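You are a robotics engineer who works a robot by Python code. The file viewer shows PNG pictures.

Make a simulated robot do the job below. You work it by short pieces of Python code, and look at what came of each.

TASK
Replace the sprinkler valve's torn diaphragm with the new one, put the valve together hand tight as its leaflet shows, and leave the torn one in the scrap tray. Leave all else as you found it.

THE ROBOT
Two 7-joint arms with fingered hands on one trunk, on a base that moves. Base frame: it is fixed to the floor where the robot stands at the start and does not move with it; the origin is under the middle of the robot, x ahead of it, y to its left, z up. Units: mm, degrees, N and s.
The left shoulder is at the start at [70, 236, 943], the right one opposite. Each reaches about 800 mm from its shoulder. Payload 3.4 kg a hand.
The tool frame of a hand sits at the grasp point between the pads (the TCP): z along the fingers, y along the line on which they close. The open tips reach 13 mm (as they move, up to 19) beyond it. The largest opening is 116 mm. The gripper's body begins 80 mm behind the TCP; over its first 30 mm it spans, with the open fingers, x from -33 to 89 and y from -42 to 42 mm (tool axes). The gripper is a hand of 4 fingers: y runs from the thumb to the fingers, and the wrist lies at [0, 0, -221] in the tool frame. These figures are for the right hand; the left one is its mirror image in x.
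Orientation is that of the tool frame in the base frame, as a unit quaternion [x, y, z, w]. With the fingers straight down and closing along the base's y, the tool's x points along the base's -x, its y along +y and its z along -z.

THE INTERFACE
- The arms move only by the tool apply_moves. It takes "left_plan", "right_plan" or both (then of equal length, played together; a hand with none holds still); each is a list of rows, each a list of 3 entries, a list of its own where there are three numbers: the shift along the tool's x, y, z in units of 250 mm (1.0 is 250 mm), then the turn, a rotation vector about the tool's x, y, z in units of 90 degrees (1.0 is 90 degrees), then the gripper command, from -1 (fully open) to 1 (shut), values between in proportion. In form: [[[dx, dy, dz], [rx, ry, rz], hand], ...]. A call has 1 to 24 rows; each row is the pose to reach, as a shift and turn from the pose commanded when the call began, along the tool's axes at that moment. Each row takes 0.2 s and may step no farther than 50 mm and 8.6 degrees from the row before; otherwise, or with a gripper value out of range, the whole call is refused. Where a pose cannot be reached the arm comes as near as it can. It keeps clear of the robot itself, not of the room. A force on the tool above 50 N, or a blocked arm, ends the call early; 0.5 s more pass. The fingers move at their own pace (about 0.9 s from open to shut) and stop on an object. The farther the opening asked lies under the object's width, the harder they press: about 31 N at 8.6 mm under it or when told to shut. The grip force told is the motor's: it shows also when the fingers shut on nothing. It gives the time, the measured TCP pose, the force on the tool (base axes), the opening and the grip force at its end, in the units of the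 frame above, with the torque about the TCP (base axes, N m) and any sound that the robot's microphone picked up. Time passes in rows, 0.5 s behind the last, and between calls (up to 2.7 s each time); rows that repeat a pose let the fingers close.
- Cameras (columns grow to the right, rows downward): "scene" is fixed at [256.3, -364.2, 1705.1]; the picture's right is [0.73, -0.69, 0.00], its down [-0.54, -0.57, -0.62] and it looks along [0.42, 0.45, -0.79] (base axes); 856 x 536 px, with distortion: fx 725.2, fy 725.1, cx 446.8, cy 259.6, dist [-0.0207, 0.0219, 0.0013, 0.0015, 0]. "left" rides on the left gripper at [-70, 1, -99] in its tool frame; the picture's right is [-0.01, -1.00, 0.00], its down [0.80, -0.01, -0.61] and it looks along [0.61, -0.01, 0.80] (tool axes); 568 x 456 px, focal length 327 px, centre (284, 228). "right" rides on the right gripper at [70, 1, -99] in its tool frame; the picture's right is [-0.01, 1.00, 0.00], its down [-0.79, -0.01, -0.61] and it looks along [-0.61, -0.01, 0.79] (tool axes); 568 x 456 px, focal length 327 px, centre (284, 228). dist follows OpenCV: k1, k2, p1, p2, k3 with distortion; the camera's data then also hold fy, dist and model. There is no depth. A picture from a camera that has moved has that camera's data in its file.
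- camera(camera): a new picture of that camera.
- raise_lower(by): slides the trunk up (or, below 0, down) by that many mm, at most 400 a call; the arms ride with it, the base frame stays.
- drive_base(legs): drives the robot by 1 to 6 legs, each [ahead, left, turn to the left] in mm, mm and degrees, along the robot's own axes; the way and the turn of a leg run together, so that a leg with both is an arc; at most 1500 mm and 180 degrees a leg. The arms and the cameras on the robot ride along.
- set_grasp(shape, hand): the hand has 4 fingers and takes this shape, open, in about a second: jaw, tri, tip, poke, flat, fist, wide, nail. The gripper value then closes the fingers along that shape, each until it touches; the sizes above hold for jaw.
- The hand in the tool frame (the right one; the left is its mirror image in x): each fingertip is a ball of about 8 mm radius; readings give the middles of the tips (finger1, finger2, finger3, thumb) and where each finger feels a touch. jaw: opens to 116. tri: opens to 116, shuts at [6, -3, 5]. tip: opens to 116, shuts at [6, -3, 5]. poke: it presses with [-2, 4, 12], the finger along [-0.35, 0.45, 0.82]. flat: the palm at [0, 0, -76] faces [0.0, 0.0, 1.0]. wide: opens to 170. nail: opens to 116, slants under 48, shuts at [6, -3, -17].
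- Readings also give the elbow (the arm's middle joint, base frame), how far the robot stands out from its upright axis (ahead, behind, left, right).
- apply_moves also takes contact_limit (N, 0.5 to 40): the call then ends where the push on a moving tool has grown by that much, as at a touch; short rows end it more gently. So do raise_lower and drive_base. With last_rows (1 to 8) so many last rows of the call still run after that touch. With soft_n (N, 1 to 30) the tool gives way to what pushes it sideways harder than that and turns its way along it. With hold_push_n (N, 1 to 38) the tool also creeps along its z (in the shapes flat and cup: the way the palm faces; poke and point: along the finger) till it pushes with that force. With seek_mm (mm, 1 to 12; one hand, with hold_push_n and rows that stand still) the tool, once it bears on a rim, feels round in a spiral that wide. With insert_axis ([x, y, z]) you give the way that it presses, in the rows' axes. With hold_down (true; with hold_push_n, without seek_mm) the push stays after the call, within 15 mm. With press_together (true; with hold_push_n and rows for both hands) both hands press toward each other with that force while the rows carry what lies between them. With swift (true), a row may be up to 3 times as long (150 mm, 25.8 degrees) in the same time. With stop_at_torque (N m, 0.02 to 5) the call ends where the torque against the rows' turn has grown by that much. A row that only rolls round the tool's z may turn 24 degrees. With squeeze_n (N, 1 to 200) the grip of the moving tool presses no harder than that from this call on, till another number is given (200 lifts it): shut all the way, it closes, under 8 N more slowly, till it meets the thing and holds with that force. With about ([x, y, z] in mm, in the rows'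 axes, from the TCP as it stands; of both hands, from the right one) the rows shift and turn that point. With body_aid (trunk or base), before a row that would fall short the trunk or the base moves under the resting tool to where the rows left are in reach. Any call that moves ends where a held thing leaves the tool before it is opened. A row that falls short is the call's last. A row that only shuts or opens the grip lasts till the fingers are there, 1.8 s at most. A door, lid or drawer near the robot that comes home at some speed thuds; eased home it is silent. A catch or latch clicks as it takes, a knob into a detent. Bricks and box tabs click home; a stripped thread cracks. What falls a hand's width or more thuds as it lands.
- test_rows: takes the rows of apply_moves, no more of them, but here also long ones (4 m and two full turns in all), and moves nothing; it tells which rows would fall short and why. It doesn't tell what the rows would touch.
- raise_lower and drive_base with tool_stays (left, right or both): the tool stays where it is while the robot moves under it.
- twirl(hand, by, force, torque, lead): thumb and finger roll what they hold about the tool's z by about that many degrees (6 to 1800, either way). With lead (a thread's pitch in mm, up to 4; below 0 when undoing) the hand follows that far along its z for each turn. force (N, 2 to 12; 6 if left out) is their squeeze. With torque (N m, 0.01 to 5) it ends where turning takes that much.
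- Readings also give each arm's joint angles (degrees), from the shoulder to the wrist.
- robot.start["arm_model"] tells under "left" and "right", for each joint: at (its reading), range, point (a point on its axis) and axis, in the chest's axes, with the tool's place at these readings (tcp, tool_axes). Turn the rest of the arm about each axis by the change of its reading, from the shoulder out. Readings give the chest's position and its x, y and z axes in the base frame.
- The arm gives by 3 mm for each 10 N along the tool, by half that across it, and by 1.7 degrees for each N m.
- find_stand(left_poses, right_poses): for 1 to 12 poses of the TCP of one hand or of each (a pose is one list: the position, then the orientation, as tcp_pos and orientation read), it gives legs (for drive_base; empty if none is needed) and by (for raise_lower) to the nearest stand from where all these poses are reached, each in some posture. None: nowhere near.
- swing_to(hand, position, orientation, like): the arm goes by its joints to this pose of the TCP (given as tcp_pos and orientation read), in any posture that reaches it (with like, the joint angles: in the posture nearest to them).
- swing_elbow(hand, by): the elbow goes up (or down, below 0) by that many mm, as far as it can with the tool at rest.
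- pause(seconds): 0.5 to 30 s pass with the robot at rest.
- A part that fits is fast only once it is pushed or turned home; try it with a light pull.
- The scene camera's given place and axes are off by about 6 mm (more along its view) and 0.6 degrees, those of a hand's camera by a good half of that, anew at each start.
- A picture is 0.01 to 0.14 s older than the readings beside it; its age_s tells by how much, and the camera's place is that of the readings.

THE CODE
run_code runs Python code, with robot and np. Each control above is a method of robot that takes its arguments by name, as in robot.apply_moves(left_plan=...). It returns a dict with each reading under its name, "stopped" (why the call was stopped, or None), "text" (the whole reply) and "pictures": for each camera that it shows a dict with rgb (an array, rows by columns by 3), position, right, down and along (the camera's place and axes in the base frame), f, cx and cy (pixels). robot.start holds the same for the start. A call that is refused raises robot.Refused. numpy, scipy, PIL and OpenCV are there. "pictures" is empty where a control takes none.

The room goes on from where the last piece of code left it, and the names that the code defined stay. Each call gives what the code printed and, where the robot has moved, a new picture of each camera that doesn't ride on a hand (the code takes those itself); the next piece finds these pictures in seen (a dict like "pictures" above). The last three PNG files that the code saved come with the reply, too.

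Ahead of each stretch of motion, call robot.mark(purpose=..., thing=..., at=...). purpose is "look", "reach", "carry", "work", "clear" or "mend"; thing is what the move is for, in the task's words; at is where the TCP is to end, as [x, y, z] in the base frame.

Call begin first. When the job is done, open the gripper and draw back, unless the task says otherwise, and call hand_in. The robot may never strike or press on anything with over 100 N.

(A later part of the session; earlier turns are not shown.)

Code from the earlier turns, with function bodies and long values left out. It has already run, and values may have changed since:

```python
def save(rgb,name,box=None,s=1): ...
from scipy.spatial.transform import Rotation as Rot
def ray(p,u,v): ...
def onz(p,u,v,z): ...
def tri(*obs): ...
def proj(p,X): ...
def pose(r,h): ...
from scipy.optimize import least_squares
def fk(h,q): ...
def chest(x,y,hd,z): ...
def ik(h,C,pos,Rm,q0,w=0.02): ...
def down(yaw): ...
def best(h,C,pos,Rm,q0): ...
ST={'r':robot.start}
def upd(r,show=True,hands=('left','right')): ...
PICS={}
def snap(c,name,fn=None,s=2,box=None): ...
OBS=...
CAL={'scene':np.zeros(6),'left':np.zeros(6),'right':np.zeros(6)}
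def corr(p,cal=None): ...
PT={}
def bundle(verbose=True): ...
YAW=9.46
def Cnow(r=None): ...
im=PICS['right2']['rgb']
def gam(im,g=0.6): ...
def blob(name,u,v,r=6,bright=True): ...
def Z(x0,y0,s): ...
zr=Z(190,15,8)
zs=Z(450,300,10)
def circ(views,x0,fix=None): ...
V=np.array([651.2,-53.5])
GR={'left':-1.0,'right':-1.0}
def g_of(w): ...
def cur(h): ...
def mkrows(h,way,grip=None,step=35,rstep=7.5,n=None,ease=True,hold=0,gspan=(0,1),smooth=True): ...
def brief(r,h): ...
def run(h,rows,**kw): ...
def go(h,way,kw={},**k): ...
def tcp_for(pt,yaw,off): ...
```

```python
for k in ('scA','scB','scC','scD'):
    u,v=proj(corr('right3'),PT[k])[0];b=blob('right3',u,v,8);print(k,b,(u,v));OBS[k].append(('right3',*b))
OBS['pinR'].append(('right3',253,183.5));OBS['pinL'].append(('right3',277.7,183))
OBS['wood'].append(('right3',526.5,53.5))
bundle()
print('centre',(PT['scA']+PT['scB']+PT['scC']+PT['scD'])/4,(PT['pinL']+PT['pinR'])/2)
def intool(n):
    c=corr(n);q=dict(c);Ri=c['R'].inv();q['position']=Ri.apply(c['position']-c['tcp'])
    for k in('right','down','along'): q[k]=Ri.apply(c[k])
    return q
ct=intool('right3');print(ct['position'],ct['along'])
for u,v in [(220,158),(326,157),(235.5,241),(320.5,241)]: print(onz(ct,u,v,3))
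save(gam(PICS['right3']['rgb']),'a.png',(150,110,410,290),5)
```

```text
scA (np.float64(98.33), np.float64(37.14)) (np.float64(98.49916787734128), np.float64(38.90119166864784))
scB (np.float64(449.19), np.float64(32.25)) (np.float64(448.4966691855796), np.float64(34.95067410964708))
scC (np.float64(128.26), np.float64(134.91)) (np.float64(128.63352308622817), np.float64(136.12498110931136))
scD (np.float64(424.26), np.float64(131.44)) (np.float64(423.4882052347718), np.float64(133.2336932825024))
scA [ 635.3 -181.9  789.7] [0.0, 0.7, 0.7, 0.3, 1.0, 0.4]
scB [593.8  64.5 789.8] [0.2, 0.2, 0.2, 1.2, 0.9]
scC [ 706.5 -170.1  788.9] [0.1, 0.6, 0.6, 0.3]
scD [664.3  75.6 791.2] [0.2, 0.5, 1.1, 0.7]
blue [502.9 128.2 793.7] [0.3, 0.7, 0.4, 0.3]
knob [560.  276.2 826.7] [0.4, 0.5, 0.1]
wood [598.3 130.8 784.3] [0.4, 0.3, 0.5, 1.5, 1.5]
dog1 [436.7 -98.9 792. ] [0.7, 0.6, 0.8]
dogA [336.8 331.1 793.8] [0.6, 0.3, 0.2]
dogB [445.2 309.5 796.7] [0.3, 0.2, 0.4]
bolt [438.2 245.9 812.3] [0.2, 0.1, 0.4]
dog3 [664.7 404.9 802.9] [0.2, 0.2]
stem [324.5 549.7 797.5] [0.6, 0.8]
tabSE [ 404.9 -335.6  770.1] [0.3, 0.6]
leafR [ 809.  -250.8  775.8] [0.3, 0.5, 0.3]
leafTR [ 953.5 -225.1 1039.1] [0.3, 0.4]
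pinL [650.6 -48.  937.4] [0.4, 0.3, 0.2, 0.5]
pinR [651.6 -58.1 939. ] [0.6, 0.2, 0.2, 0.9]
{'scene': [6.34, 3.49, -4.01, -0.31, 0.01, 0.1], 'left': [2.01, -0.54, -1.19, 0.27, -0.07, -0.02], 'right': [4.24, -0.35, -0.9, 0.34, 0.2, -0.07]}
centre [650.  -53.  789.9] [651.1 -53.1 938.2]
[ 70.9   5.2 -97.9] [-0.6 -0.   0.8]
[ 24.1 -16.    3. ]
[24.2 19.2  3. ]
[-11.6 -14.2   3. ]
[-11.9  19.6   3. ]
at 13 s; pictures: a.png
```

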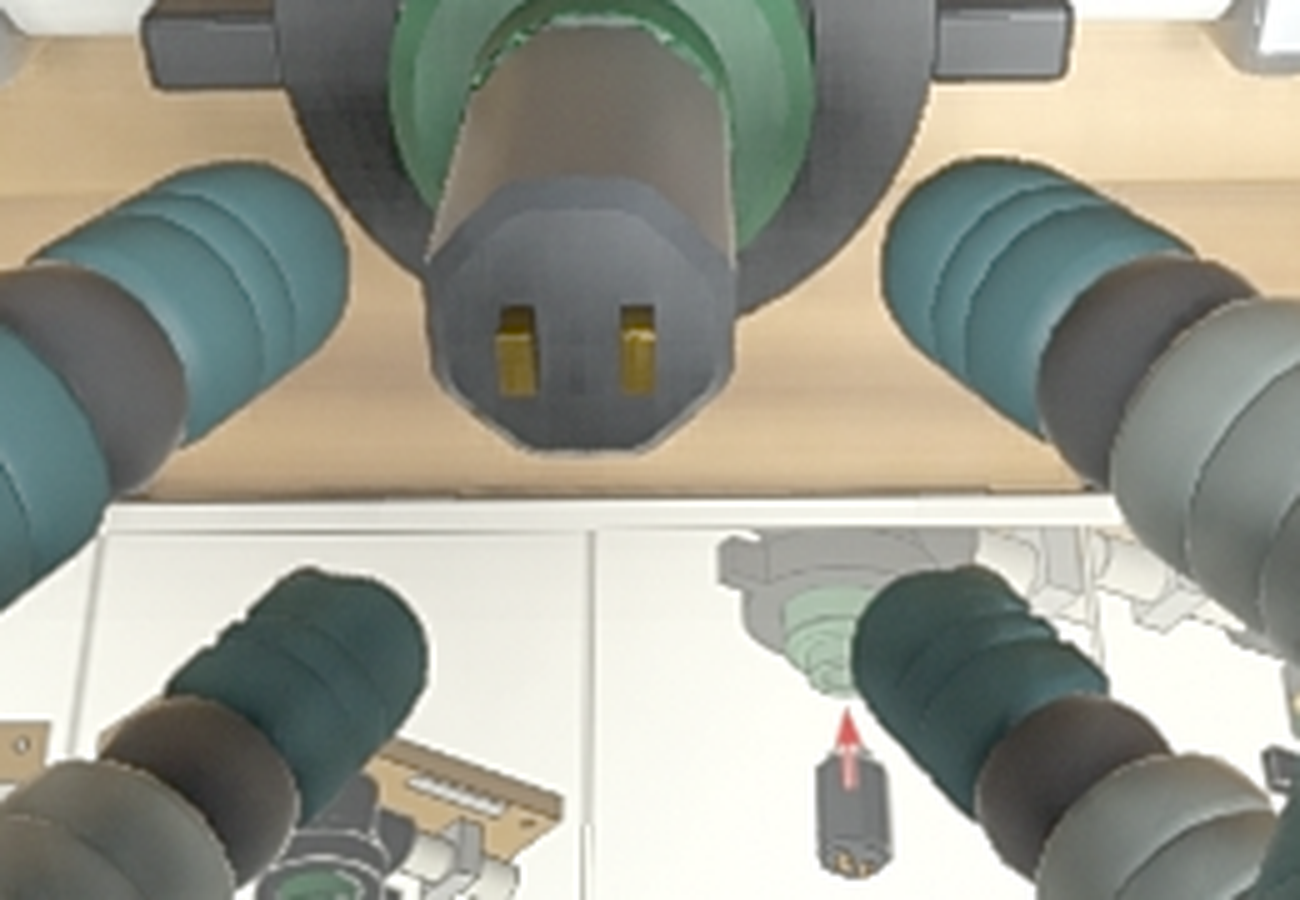

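```python
def yaw_of(R):
    y=R.apply([0,1,0]);return np.degrees(np.arctan2(-y[0],y[1]))
def prof(n,a=0.2):
    tt=np.linspace(0,1,401);v=np.clip(np.minimum(tt,1-tt)/a,0,1);ss=np.cumsum(v);ss=(ss-ss[0])/(ss[-1]-ss[0]);return np.interp(np.arange(1,n+1)/n,tt,ss)
def spinrows(h,deg,shift=(0,0,0),grip=None,rate=20,a=0.15,hold=0,n=None):
    """roll deg about tool z (positive = clockwise from above), shift in base axes"""
    p0,R0=cur(h);n=n or min(24-hold,int(np.ceil(abs(deg)/rate/(1-a))));d=R0.inv().apply(shift)
    g0=GR[h];g1=g0 if grip is None else grip
    rows=[[(d*t/250).tolist(),[0,0,deg*t/90],float(g0+(g1-g0)*min(1,2*(i+1)/n))] for i,t in enumerate(prof(n,a))]
    return rows+[rows[-1]]*hold
PIN=np.array([19.3,-1.0,3.0])
V=np.array([650.5,-53.0])
p0,R0=cur('right');sh=np.r_[V,957]-(p0+R0.apply(PIN));print(sh)
robot.mark(purpose='reach',thing='solenoid',at=tcp_for([*V,918],YAW-180,PIN).tolist())
rows=spinrows('right',180,sh,grip=g_of(50),rate=18)
try: run('right',rows,about=PIN.tolist())
except robot.Refused as e:
    print('refused',e); run('right',rows,about=PIN.tolist(),swift=True)
snap('right','right4','r.png')
```

```text
[15.4  1.3 -0.6]
refused row 2 steps farther than a row can; nothing moved
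t=15.8 right p=[633.3 -56.1 961.3] yaw=-170.9 tilt=[-0.   0.1] F=[0.0, 1.2, 0.5] T=[-0.01, -0.01, -0.02] gap=49.5 grip=0.0 stopped=None
   tips [[18.6, 32.0, 3.9], [-18.9, 32.3, 4.1], [-18.7, -31.5, 3.9], [18.8, -32.6, 5.0]] q [106.0, 40.9, -107.7, 109.5, 99.0, -79.3, 156.0]
   > right joints allow a turn about the tool's z of: [30.0, -320.0]
at 16 s; pictures: scene, r.png
```

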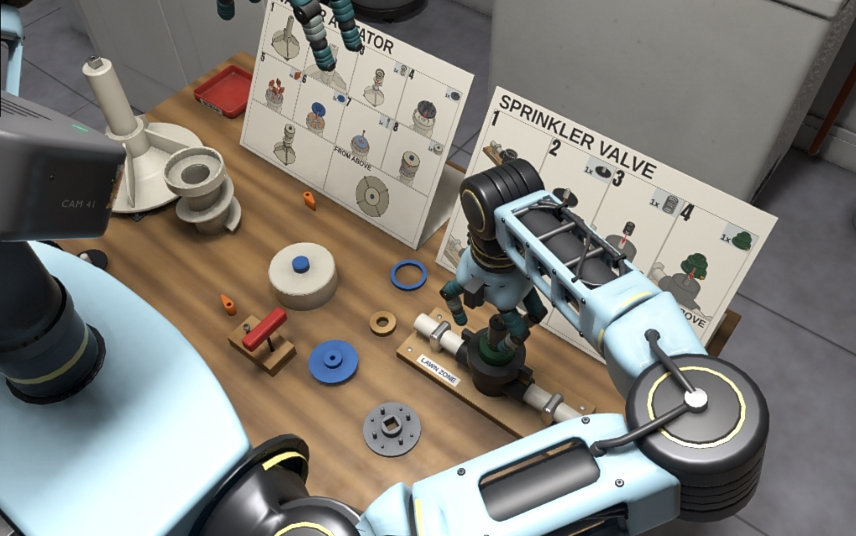

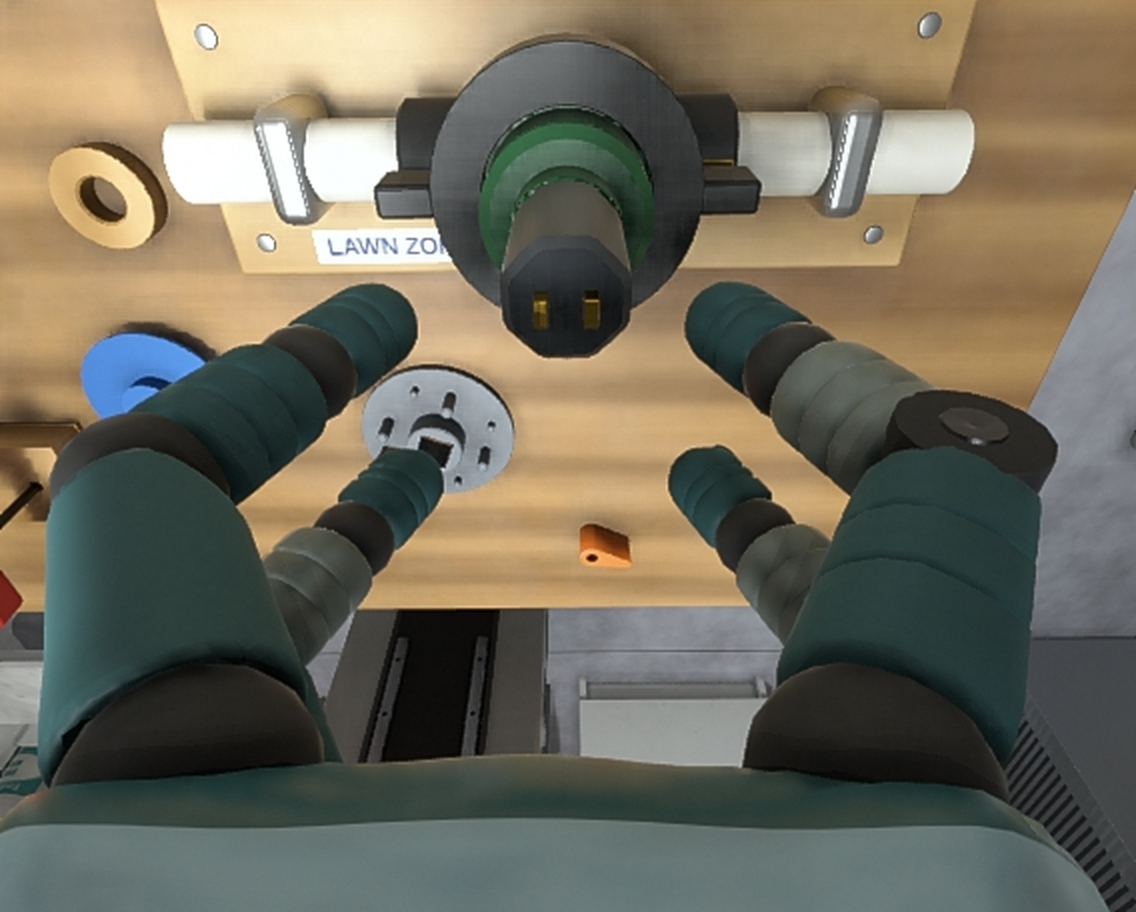

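```python
for k,(u,v) in dict(scD=(103,18.5),scC=(465,12.5),scB=(133,121.5),scA=(436.5,117.5)).items():
    b=blob('right4',u,v,9);print(k,b,proj(corr('right4'),PT[k])[0]);OBS[k].append(('right4',*b))
OBS['pinL'].append(('right4',270.7,158));OBS['pinR'].append(('right4',296,157.5))
OBS['wood'].append(('right4',51,99.5));OBS['dog1'].append(('right4',296,279))
DPIC={}
def corr(p,cal=None,dp=None):
    nm=p if isinstance(p,str) else None
    if nm: p=PICS[p]
    c=(cal or CAL)[p['cam']]
    d=(dp if dp is not None else DPIC).get(nm,np.zeros(6))
    A=np.stack([p['right'],p['down'],p['along']],1)
    B=A@Rot.from_rotvec(np.radians(c[3:])).as_matrix()
    q=dict(p);pos=np.array(p['position'])+A@c[:3]
    if 'tcp' in p:
        D=Rot.from_rotvec(np.radians(d[3:]));pos=p['tcp']+d[:3]+D.apply(pos-p['tcp']);B=D.as_matrix()@B
        q['tcp']=p['tcp']+d[:3];q['R']=D*p['R']
    q['position']=pos;q['right'],q['down'],q['along']=B.T
    return q
def bundle(verbose=True):
    names=list(OBS);X0=[PT[k] if k in PT else tri(*[(corr(n),u,v) for n,u,v in OBS[k]])[0] for k in names]
    pics=sorted({o[0] for k in names for o in OBS[k]});hp=[n for n in pics if PICS[n]['cam']!='scene'];m=18+6*len(hp)
    def f(x):
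        cal={'scene':x[0:6],'left':x[6:12],'right':x[12:18]};X=x[m:].reshape(-1,3);D=x[18:m].reshape(-1,6)
        dp=dict(zip(hp,D));cs={n:corr(n,cal,dp) for n in pics}
        res=[x[0:6]/[4,4,6,.4,.4,.4],x[6:12]/[2,2,3,.25,.25,.25],x[12:18]/[2,2,3,.25,.25,.25],(D/[.5,.5,.5,.15,.15,.15]).ravel()]
        for k,Xi in zip(names,X):
            for n,u,v in OBS[k]:
                res.append((proj(cs[n],Xi)[0]-[u,v])/(0.3 if k.startswith('sc') else 0.7))
        return np.concatenate(res)
    o=least_squares(f,np.r_[CAL['scene'],CAL['left'],CAL['right'],np.ravel([DPIC.get(n,np.zeros(6)) for n in hp]),np.ravel(X0)],loss='soft_l1',max_nfev=25)
    CAL.update(scene=o.x[:6],left=o.x[6:12],right=o.x[12:18]);DPIC.update(zip(hp,o.x[18:m].reshape(-1,6)))
    for k,Xi in zip(names,o.x[m:].reshape(-1,3)):
        PT[k]=Xi
        if verbose: print(k,Xi,[round(float(np.linalg.norm(proj(corr(n),Xi)[0]-[u,v])),1) for n,u,v in OBS[k]])
    print({k:np.round(v,2).tolist() for k,v in CAL.items()})
    if verbose: print({k:np.round(v,2).tolist() for k,v in DPIC.items()})
    print('centre',(PT['scA']+PT['scB']+PT['scC']+PT['scD'])/4)
bundle();print((PT['pinL']+PT['pinR'])/2)
ct=intool('right4');print(ct['position'])
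for u,v in [(208.5,158),(342.5,157),(222,241),(334,241)]: print(onz(ct,u,v,5))
c4=corr('right4');print('sol in tool',c4['R'].inv().apply((PT['pinL']+PT['pinR'])/2-c4['tcp']))
```

```text
scD (np.float64(102.93), np.float64(18.51)) [96.4 17.3]
scC (np.float64(464.67), np.float64(12.73)) [457.8   8.5]
scB (np.float64(133.22), np.float64(121.58)) [127.6 119.7]
scA (np.float64(436.62), np.float64(117.46)) [431.2 114.5]
scA [ 634.6 -184.2  789.7] [0.0, 0.1, 0.1, 0.1, 0.1, 0.0, 0.0]
scB [593.6  62.4 788.8] [0.1, 0.1, 0.2, 0.0, 0.1, 0.1]
scC [ 705.5 -172.4  790. ] [0.1, 0.1, 0.2, 0.0, 0.1]
scD [664.7  74.1 789. ] [0.1, 0.3, 0.1, 0.1, 0.1]
blue [502.4 126.9 791.9] [0.2, 0.2, 0.2, 0.1]
knob [559.9 275.  825.2] [0.5, 0.5, 0.1]
wood [598.5 130.  781.1] [0.5, 0.4, 0.7, 0.2, 0.7, 0.5]
dog1 [ 435.4 -101.5  792.5] [0.6, 0.2, 0.2, 0.4]
dogA [336.1 330.  792.2] [0.5, 0.3, 0.2]
dogB [444.7 308.3 794.9] [0.3, 0.1, 0.3]
bolt [437.7 244.5 810.8] [0.2, 0.1, 0.3]
dog3 [664.4 403.  802.3] [0.0, 0.0]
stem [324.  549.4 795.1] [0.7, 0.9]
tabSE [ 403.8 -337.8  770.1] [0.3, 0.7]
leafR [ 810.2 -252.9  773.4] [0.3, 0.4, 0.4]
leafTR [ 954.  -226.8 1038.7] [0.3, 0.4]
pinL [648.8 -50.5 939.9] [0.2, 0.2, 0.6, 0.2, 0.1]
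pinR [650.5 -60.3 939.9] [0.1, 0.2, 0.5, 0.3, 0.1]
{'scene': [5.43, 3.44, -5.65, -0.4, 0.11, 0.07], 'left': [2.39, 0.01, -1.33, 0.21, 0.03, 0.13], 'right': [2.44, -1.45, -1.1, 0.32, 0.12, -0.09]}
{'left0': [0.0, -0.13, 0.18, -0.09, 0.0, -0.04], 'left1': [0.01, 0.04, -0.15, 0.08, -0.05, 0.0], 'right0': [-0.1, 0.08, 0.01, 0.0, 0.05, 0.1], 'right1': [-0.01, 0.07, -0.05, 0.09, -0.06, 0.08], 'right2': [-0.34, -0.1, 0.35, -0.02, 0.09, -0.03], 'right3': [0.48, 0.09, 0.16, -0.08, -0.02, -0.14], 'right4': [0.03, 0.03, -0.78, -0.0, -0.01, 0.01]}
centre [649.6 -55.  789.4]
[649.6 -55.4 939.9]
[ 71.2   2.5 -97.8]
[ 23.6 -23.4   5. ]
[23.6 22.   5. ]
[-12.7 -23.2   5. ]
[-13.1  22.2   5. ]
sol in tool [16.2  1.9 20.6]
at 16 s; pictures: none, as the robot has not moved
```

```python
V=np.array([649.6,-55.2]);PIN=np.array([19.0,-0.2,4.0])
tgt=tcp_for([*V,919],YAW-180,PIN)
robot.mark(purpose='reach',thing='solenoid',at=tgt.tolist())
rows=mkrows('right',[(tgt,YAW-180)],step=14)
rows+= [[rows[-1][0],rows[-1][1],1.0]]
run('right',rows)
snap('right','right5','r.png')
```

```text
t=18.9 right p=[631.6 -60.  923.2] yaw=-170.2 tilt=[-0.1 -0. ] F=[-0.1, 0.1, 0.5] T=[-0.02, 0.02, 0.01] gap=22.2 grip=31.5 stopped=None
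   tips [[19.3, 20.3, 4.3], [-18.8, 11.2, 2.7], [-18.3, -11.4, 2.6], [19.6, -19.5, 4.0]] q [101.9, 41.0, -109.9, 110.0, 94.5, -75.6, 156.4]
   > right_touch: [[19.9, 13.8, 3.8], -, -, [19.6, -14.4, 4.3]]
   > right joints allow a turn about the tool's z of: [20.0, -320.0]
at 19 s; pictures: scene, r.png
```

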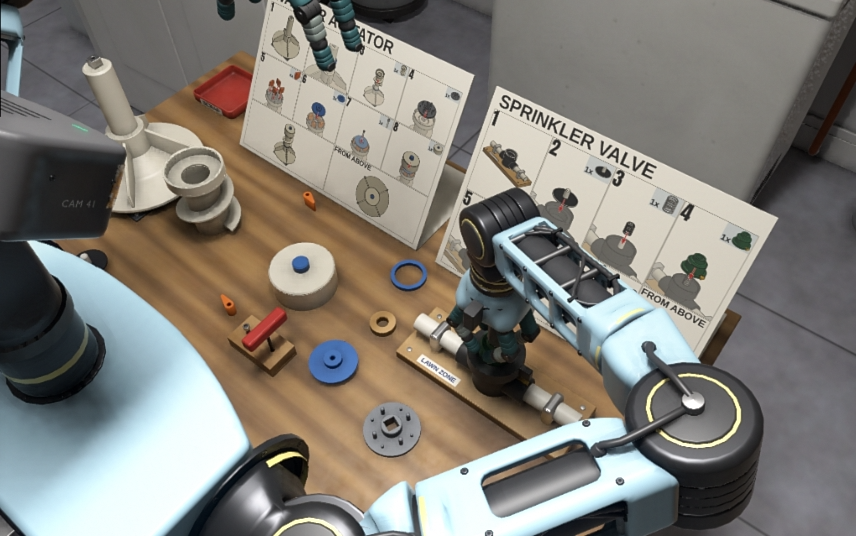

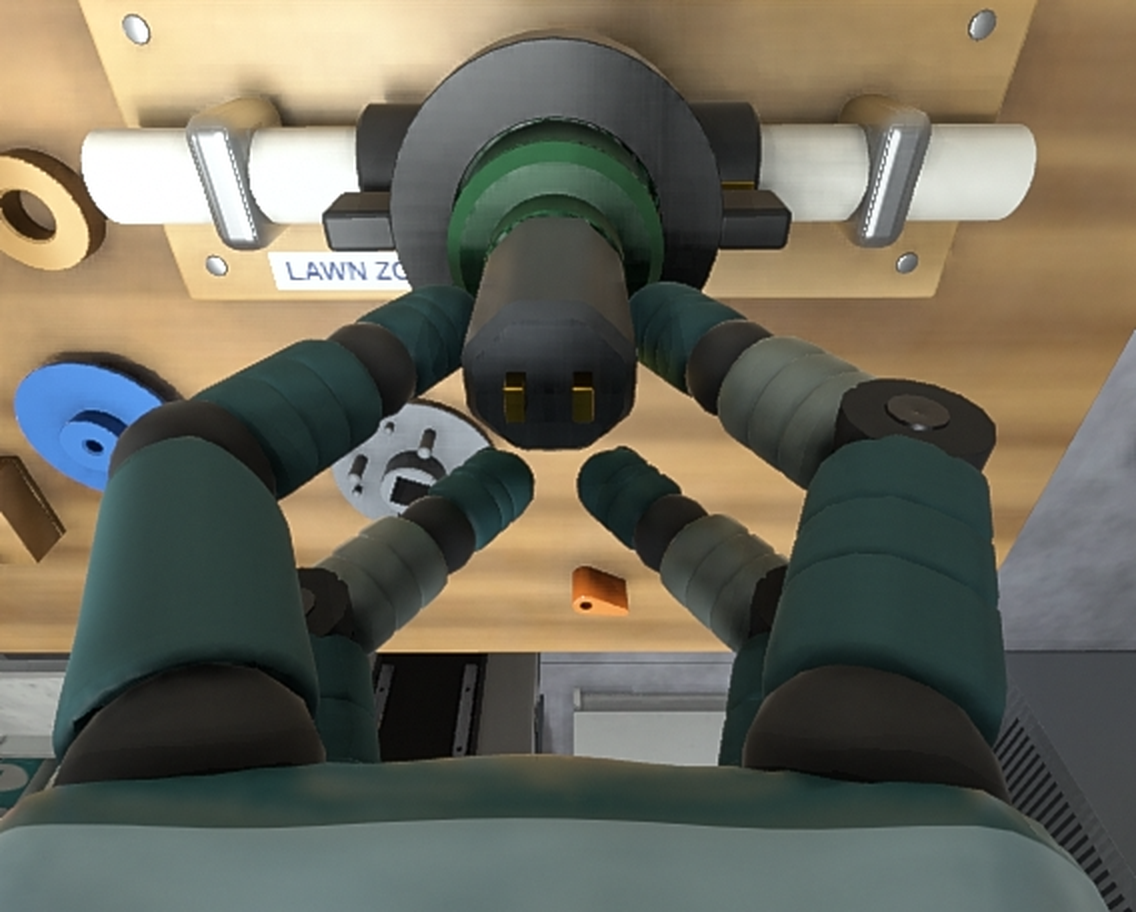

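```python
robot.mark(purpose='work',thing='solenoid',at=cur('right')[0].tolist())
rows=spinrows('right',-8,n=4,hold=2)
run('right',rows,about=PIN.tolist())
snap('right','right6','r.png')
```

```text
t=20.2 right p=[630.5 -62.3 922.7] yaw=-162.8 tilt=[-0.1 -0. ] F=[-1.3, 0.4, -0.1] T=[-0.08, 0.01, -0.19] gap=20.9 grip=31.3 stopped=None
   tips [[19.6, 17.8, 3.6], [-18.5, 5.1, 0.5], [-19.3, -4.4, 0.0], [18.4, -18.6, 3.2]] q [101.5, 41.6, -109.6, 110.1, 94.3, -76.0, 148.3]
   > left_mean force: [0.01, 0.35, 0.2]
   > right_mean force: [-1.83, -0.17, -0.24]
   > right_touch: [[20.3, 13.3, 4.1], -, -, [19.7, -14.0, 3.2]]
   > right joints allow a turn about the tool's z of: [20.0, -320.0]
at 20 s; pictures: scene, r.png
```

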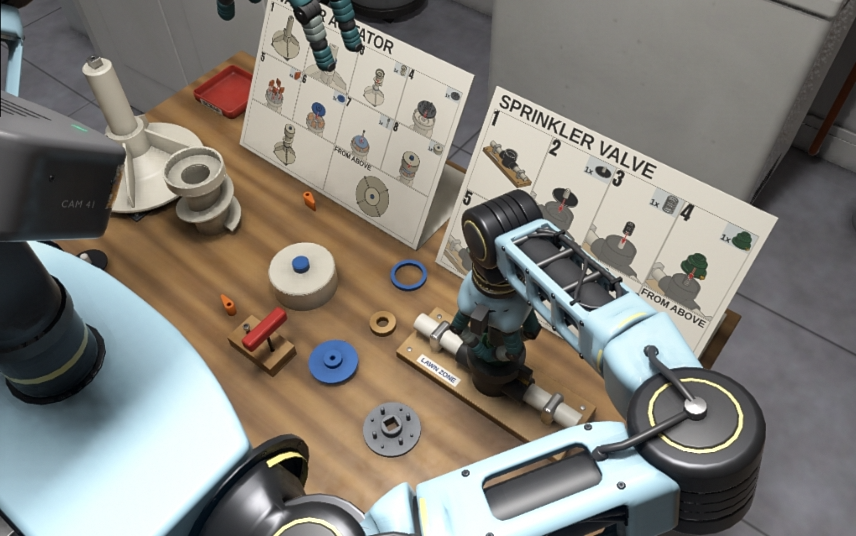

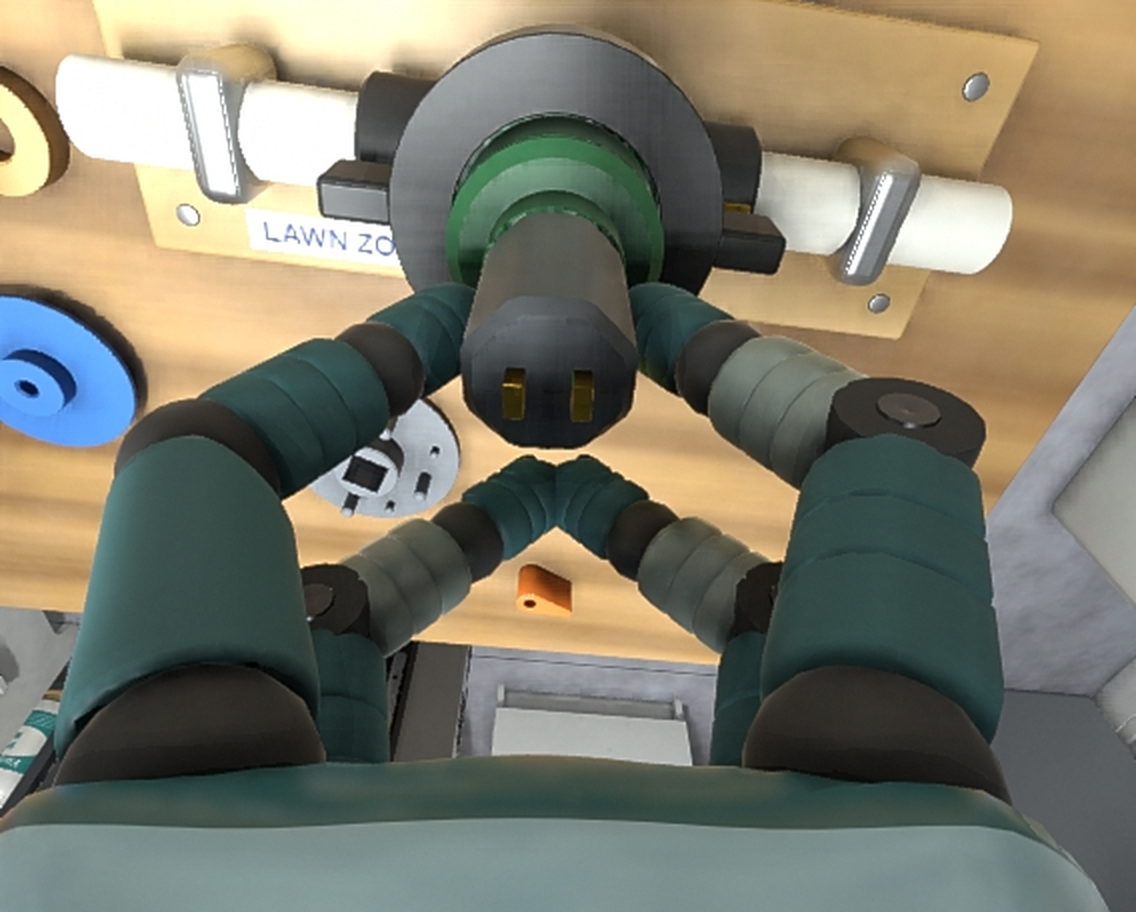

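```python
rows=spinrows('right',-155,rate=8.3,a=0.1)
print(len(rows))
try: run('right',rows,about=PIN.tolist(),hold_push_n=2,insert_axis=[0,0,-1])
except robot.Refused as e: print('refused',e)
snap('right','right7','r.png')
```

```text
21
t=25.0 right p=[672.3 -59.2 923.2] yaw=-7.5 tilt=[0.4 0.1] F=[5.2, 1.0, -2.6] T=[0.01, -0.12, -0.03] gap=20.9 grip=31.0 stopped=None
   tips [[19.3, 19.0, 4.1], [-18.5, 5.1, 0.5], [-19.3, -4.4, 0.0], [17.4, -18.4, 3.5]] q [93.8, 39.9, -100.5, 101.2, 90.7, -81.1, -12.4]
   > right_touch: [[18.7, 14.4, 3.7], -, -, [19.3, -12.9, 3.4]]
   > right joints allow a turn about the tool's z of: [180.0, -150.0]
at 25 s; pictures: scene, r.png
```

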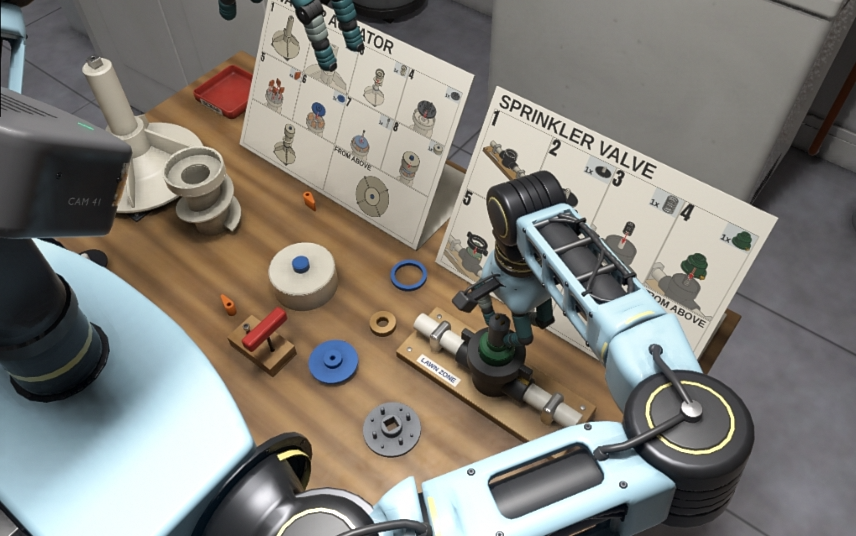

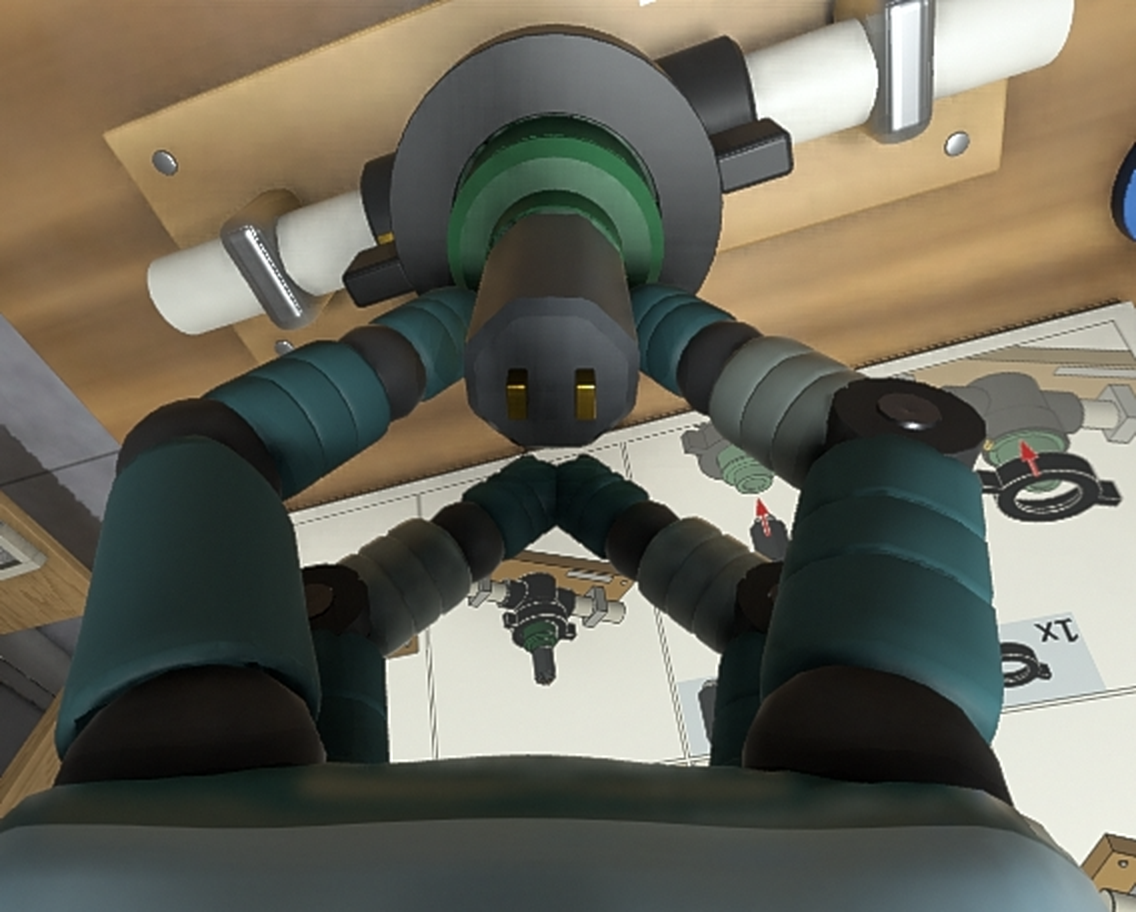

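```python
def addscrews(n,verbose=False):
    for k in ('scA','scB','scC','scD'):
        c=corr(n);u,v=proj(c,PT[k])[0];d=np.linalg.norm(PT[k]-c['position']);r=int(round(327*3/d*1.4+4))
        if not(r<u<568-r-1 and r<v<456-r-1): continue
        w=PICS[n]['rgb'][int(v-r):int(v-r)+2*r+1,int(u-r):int(u-r)+2*r+1].astype(float);sat=(w[...,0]-w[...,2])/(w.sum(2)+1)
        edge=np.r_[sat[0],sat[-1],sat[:,0],sat[:,-1]]
        if edge.min()<0.6*np.median(sat) or np.median(sat)<0.08: continue
        b=blob(n,u,v,r);b=blob(n,*b,r-1)
        if verbose: print(n,k,b,(u,v))
        if np.hypot(b[0]-u,b[1]-v)<5: OBS[k]=[o for o in OBS[k] if o[0]!=n]+[(n,float(b[0]),float(b[1]))]
rows=spinrows('right',-137,shift=(0.7,0.1,0),rate=8.3,a=0.1)
run('right',rows,about=[20,0,4],hold_push_n=2,insert_axis=[0,0,-1])
snap('right','right8','r.png')
for n in ('right5','right6','right7','right8'): addscrews(n,True)
bundle(False)
```

```text
t=29.4 right p=[636.1 -40.7 924.1] yaw=129.7 tilt=[-0.3  0.2] F=[1.6, 2.4, -1.7] T=[0.05, 0.07, 0.04] gap=20.9 grip=31.0 stopped=None
   tips [[18.8, 17.4, 4.4], [-18.5, 5.1, 0.5], [-19.3, -4.4, 0.0], [17.4, -18.4, 3.5]] q [89.4, 39.1, -95.3, 106.6, 88.0, -84.4, -142.9]
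   > right_touch: [[19.2, 13.7, 4.2], -, -, [19.1, -12.8, 2.7]]
   > right joints allow a turn about the tool's z of: [310.0, -20.0]
right5 scA (np.float64(453.44), np.float64(131.71)) (np.float64(453.5590607411563), np.float64(133.2048303969367))
right5 scB (np.float64(108.27), np.float64(132.99)) (np.float64(110.79962846687803), np.float64(133.64471765673312))
right6 scA (np.float64(439.35), np.float64(151.86)) (np.float64(439.67096820902043), np.float64(153.21592356656456))
right7 scA (np.float64(82.58), np.float64(81.38)) (np.float64(83.36001358178814), np.float64(79.13589172930142))
right7 scD (np.float64(478.49), np.float64(71.93)) (np.float64(479.2137197382727), np.float64(69.74458544157596))
{'scene': [5.08, 3.96, -5.2, -0.33, 0.15, 0.07], 'left': [2.49, -0.18, -1.77, 0.25, 0.01, 0.14], 'right': [2.59, -1.5, -1.11, 0.25, 0.15, -0.04]}
centre [650.2 -54.8 790.3]
at 29 s; pictures: scene, r.png
```

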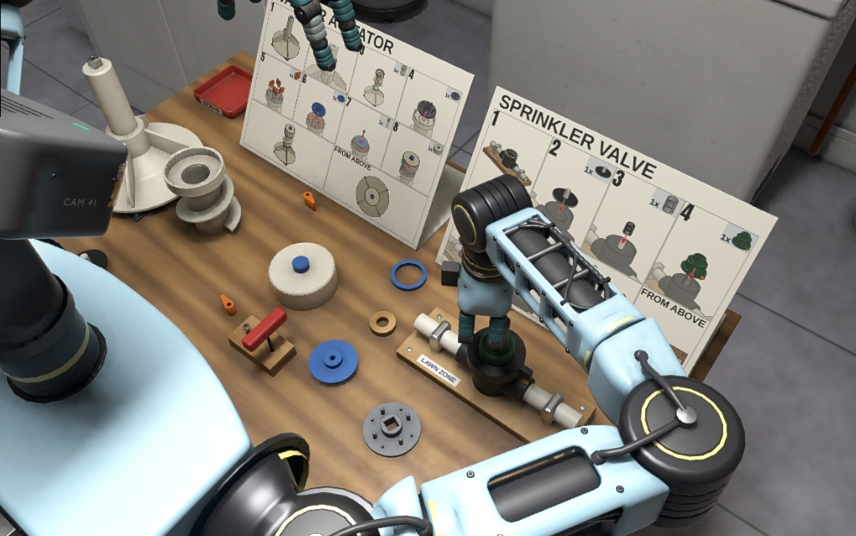

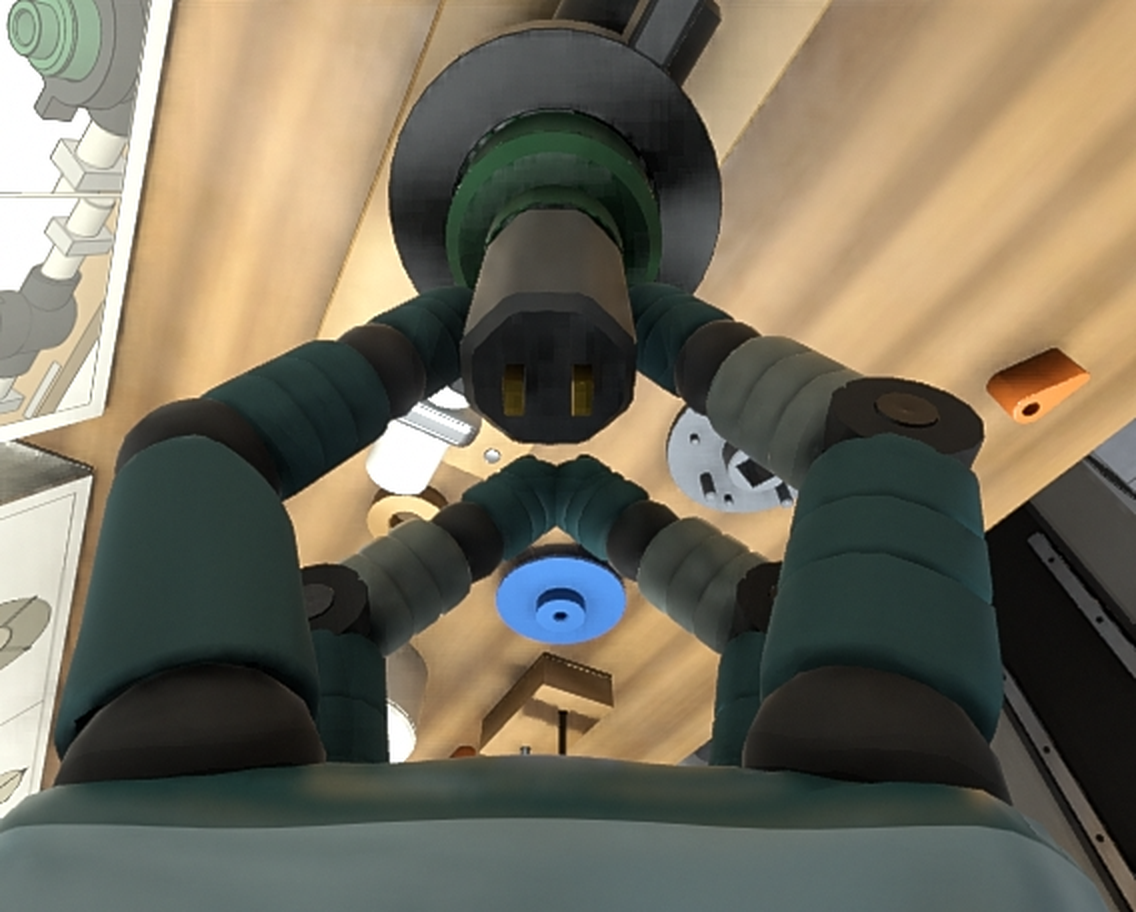

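```python
V=np.array([650.6,-55.6]);PIN=np.array([19.5,0,4.0])
def regrip(h,deg,w,pin,ztip=None,close=1.0,rate=20,axis=None):
    p0,R0=cur(h);c=p0+R0.apply(pin)
    sh=np.zeros(3) if axis is None else np.r_[axis,c[2] if ztip is None else ztip]-c
    GR[h]=g_of(w)
    rows=[[[0,0,0],[0,0,0],g_of(w)]]+spinrows(h,deg,sh,rate=rate)
    rows+=[[rows[-1][0],rows[-1][1],close]]
    kw=dict(about=list(map(float,pin)),swift=True)
    return run(h,rows,**kw)
regrip('right',270,46,PIN,axis=V)
snap('right','right9','r.png')
```

```text
t=35.2 right p=[635.6 -69.4 924.8] yaw=-140.4 tilt=[0. 0.] F=[-0.1, -0.7, 0.5] T=[-0.01, 0.0, 0.0] gap=20.9 grip=0.1 stopped=None
   tips [[19.3, 22.7, 4.6], [-19.1, 12.9, 4.6], [-19.3, -10.4, 4.9], [17.9, -20.9, 3.5]] q [86.3, 44.7, -92.0, 109.9, 85.8, -86.5, 124.9]
   > right_touch: [-, -, -, [20.7, -14.9, 4.8]]
   > right joints allow a turn about the tool's z of: [40.0, -290.0]
at 35 s; pictures: scene, r.png
```

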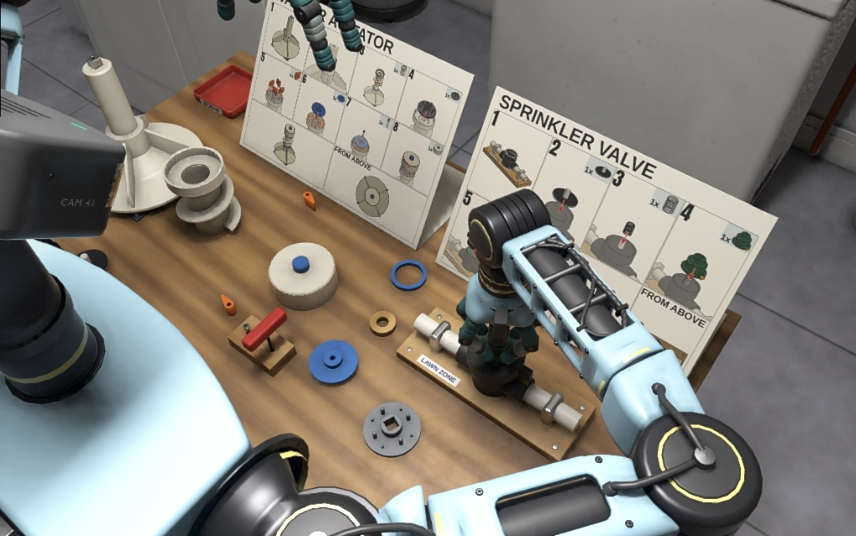

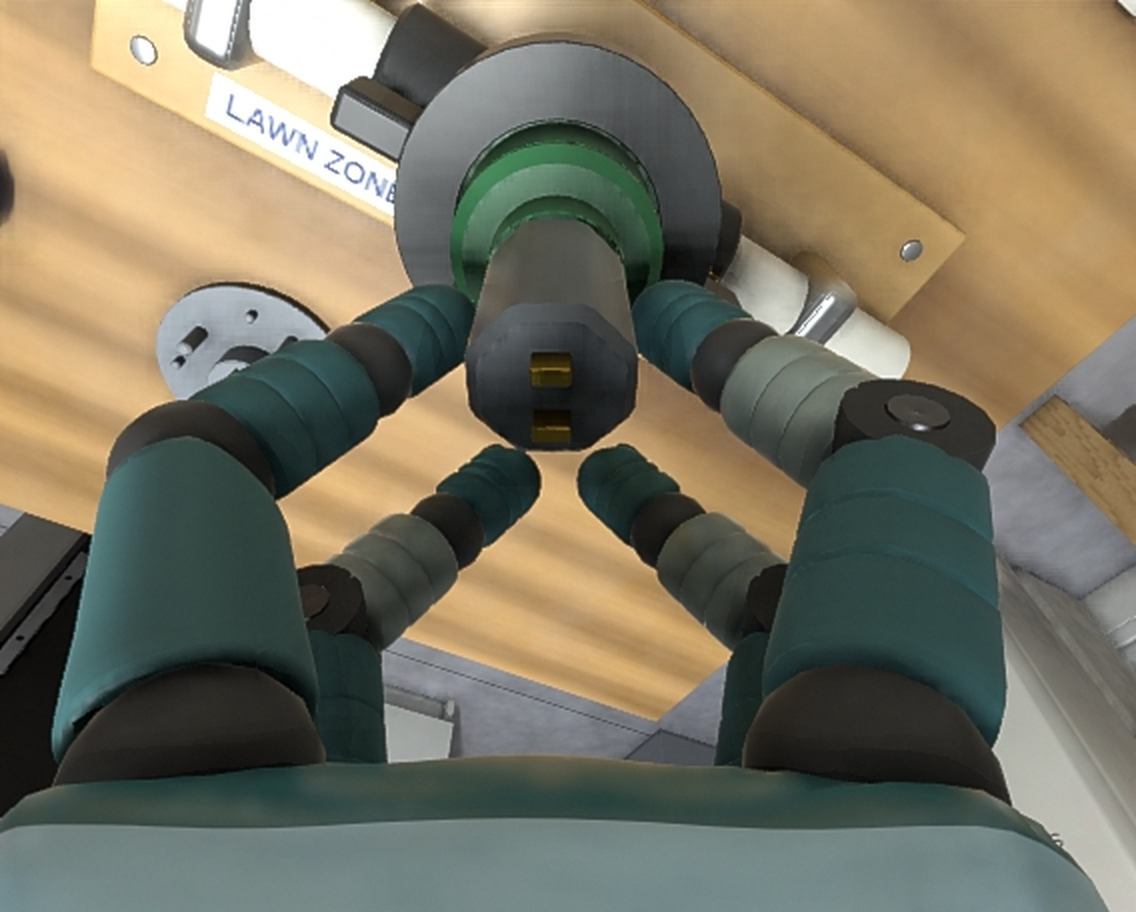

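```python
TURNED=300
for i in range(2):
    z0=cur('right')[0][2]
    rows=([[[0,0,0],[0,0,0],1.0]] if i==0 else [])+spinrows('right',-135,rate=8.3,a=0.1)
    r=run('right',rows,about=PIN.tolist(),hold_push_n=2,insert_axis=[0,0,-1]);TURNED+=135
    if cur('right')[0][2]-z0>4 or r['stopped']: break
print(TURNED)
snap('right','right10','r.png')
```

```text
t=39.8 right p=[669.1 -59.5 928. ] yaw=-5.3 tilt=[0. 0.] F=[-2.7, -1.2, -3.5] T=[-0.02, -0.06, 0.04] gap=17.3 grip=30.9 stopped=None
   tips [[18.8, 17.6, 3.8], [-19.3, 4.7, 4.0], [-19.2, -4.1, 3.7], [19.3, -18.2, 3.1]] q [84.6, 39.9, -89.3, 100.3, 85.3, -88.0, -15.2]
   > right_touch: [[17.7, 14.1, 4.6], -, -, [18.6, -14.0, 3.3]]
   > right joints allow a turn about the tool's z of: [190.0, -150.0]
t=44.2 right p=[638.3 -41.7 927.4] yaw=129.4 tilt=[-0.3  0.1] F=[1.4, -1.5, -0.9] T=[-0.01, 0.03, -0.08] gap=17.3 grip=31.2 stopped=None
   tips [[18.8, 17.6, 3.8], [-19.3, 4.7, 4.0], [-19.2, -4.1, 3.7], [19.3, -18.2, 3.1]] q [83.4, 39.1, -88.2, 106.0, 84.6, -89.1, -143.4]
   > right_touch: [[17.8, 14.2, 4.2], -, -, [18.8, -13.9, 2.7]]
   > right joints allow a turn about the tool's z of: [320.0, -20.0]
570
at 44 s; pictures: scene, r.png
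```

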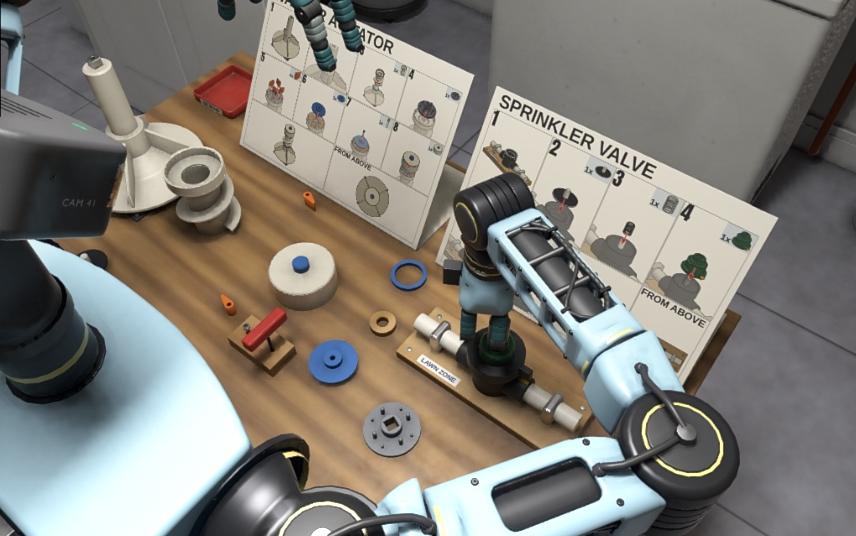

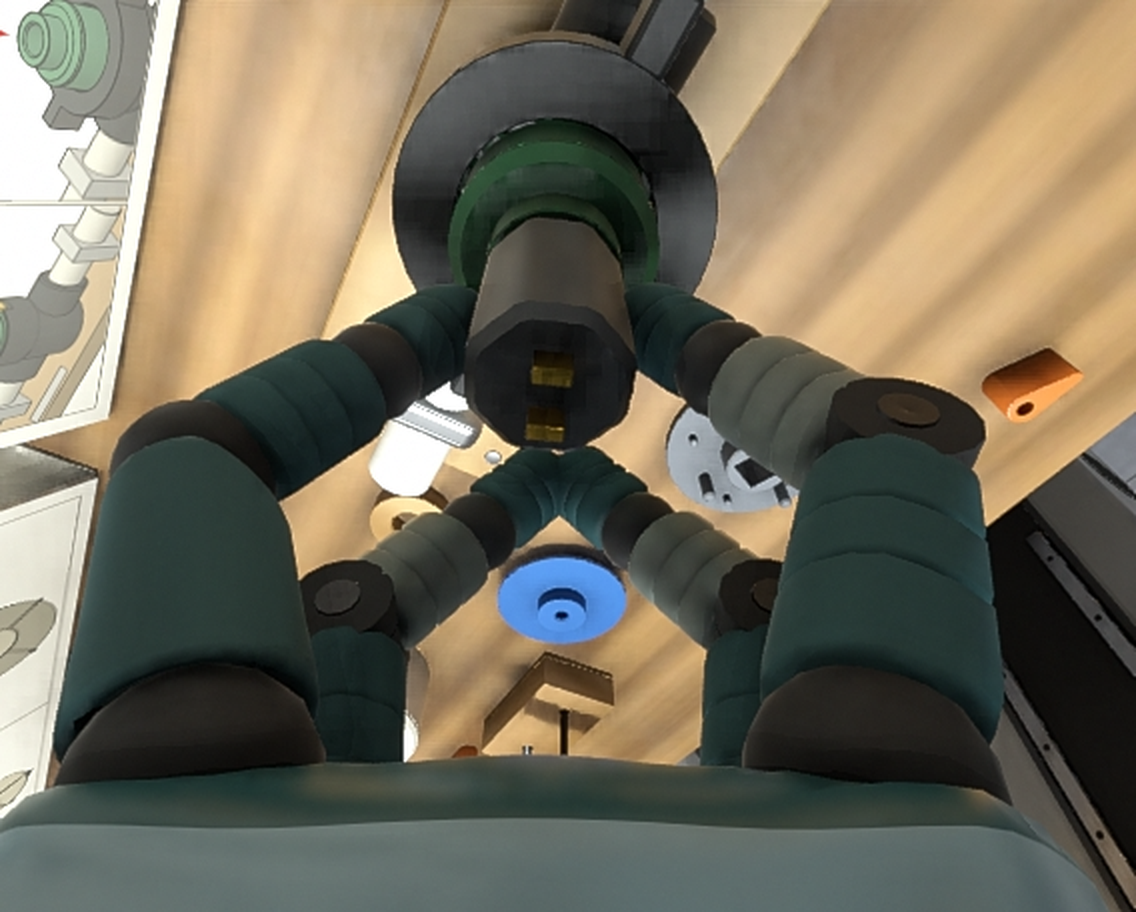

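```python
def regrip(h,deg,w,pin,ztip=None,close=1.0,rate=20,axis=None):
    p0,R0=cur(h);c=p0+R0.apply(pin)
    sh=np.zeros(3) if axis is None else np.r_[axis,c[2] if ztip is None else ztip]-c
    GR[h]=g_of(w)
    rows=[[[0,0,0],[0,0,0],g_of(w)]]+spinrows(h,deg,sh,rate=rate)
    rows+=[[rows[-1][0],rows[-1][1],close]]*2
    return run(h,rows,about=list(map(float,pin)),swift=True)
regrip('right',270,46,PIN,axis=V)
for i in range(2):
    z0=cur('right')[0][2]
    rows=spinrows('right',-135,rate=8.3,a=0.1)
    r=run('right',rows,about=PIN.tolist(),hold_push_n=2.5,insert_axis=[0,0,-1]);TURNED+=135
    if cur('right')[0][2]-z0>5 or r['stopped']: break
print(TURNED)
snap('right','right11','r.png')
```

```text
t=50.2 right p=[636.5 -66.  927.9] yaw=-140.4 tilt=[ 0.1 -0.2] F=[-0.3, 0.6, 0.7] T=[0.02, -0.03, 0.0] gap=18.0 grip=5.4 stopped=None
   tips [[18.6, 23.3, 4.4], [-19.0, 10.5, 4.2], [-19.4, -7.6, 4.1], [19.0, -20.1, 5.3]] q [75.8, 43.9, -79.3, 109.9, 80.4, -94.1, 124.3]
   > left_mean force: [-0.21, -0.31, -0.26]
   > right_mean force: [0.03, 0.46, 0.11]
   > right joints allow a turn about the tool's z of: [50.0, -290.0]
t=54.4 right p=[668.7 -59.4 929.3] yaw=-5.3 tilt=[-0.1 -0.2] F=[-4.1, -4.7, -1.3] T=[0.02, -0.03, 0.04] gap=14.2 grip=30.5 stopped=None
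   tips [[18.9, 18.7, 4.3], [-18.6, 6.2, 4.5], [-18.8, -2.7, 3.8], [18.6, -17.4, 4.3]] q [78.2, 39.1, -80.6, 100.1, 81.1, -93.7, -15.6]
   > right_touch: [[19.4, 15.4, 3.9], -, -, [19.0, -12.3, 4.8]]
   > right joints allow a turn about the tool's z of: [190.0, -150.0]
t=58.6 right p=[639.1 -41.  929.7] yaw=129.7 tilt=[-0.2  0.1] F=[2.4, -3.8, -2.6] T=[0.0, 0.04, -0.07] gap=14.1 grip=31.4 stopped=None
   tips [[18.9, 18.7, 4.3], [-18.6, 6.2, 4.5], [-18.8, -2.7, 3.8], [18.6, -17.4, 4.3]] q [79.1, 38.7, -82.4, 105.9, 82.1, -93.0, -144.1]
   > right_touch: [[19.1, 15.4, 4.8], -, -, [18.6, -11.9, 3.9]]
   > right joints allow a turn about the tool's z of: [320.0, -20.0]
840
at 59 s; pictures: scene, r.png
```

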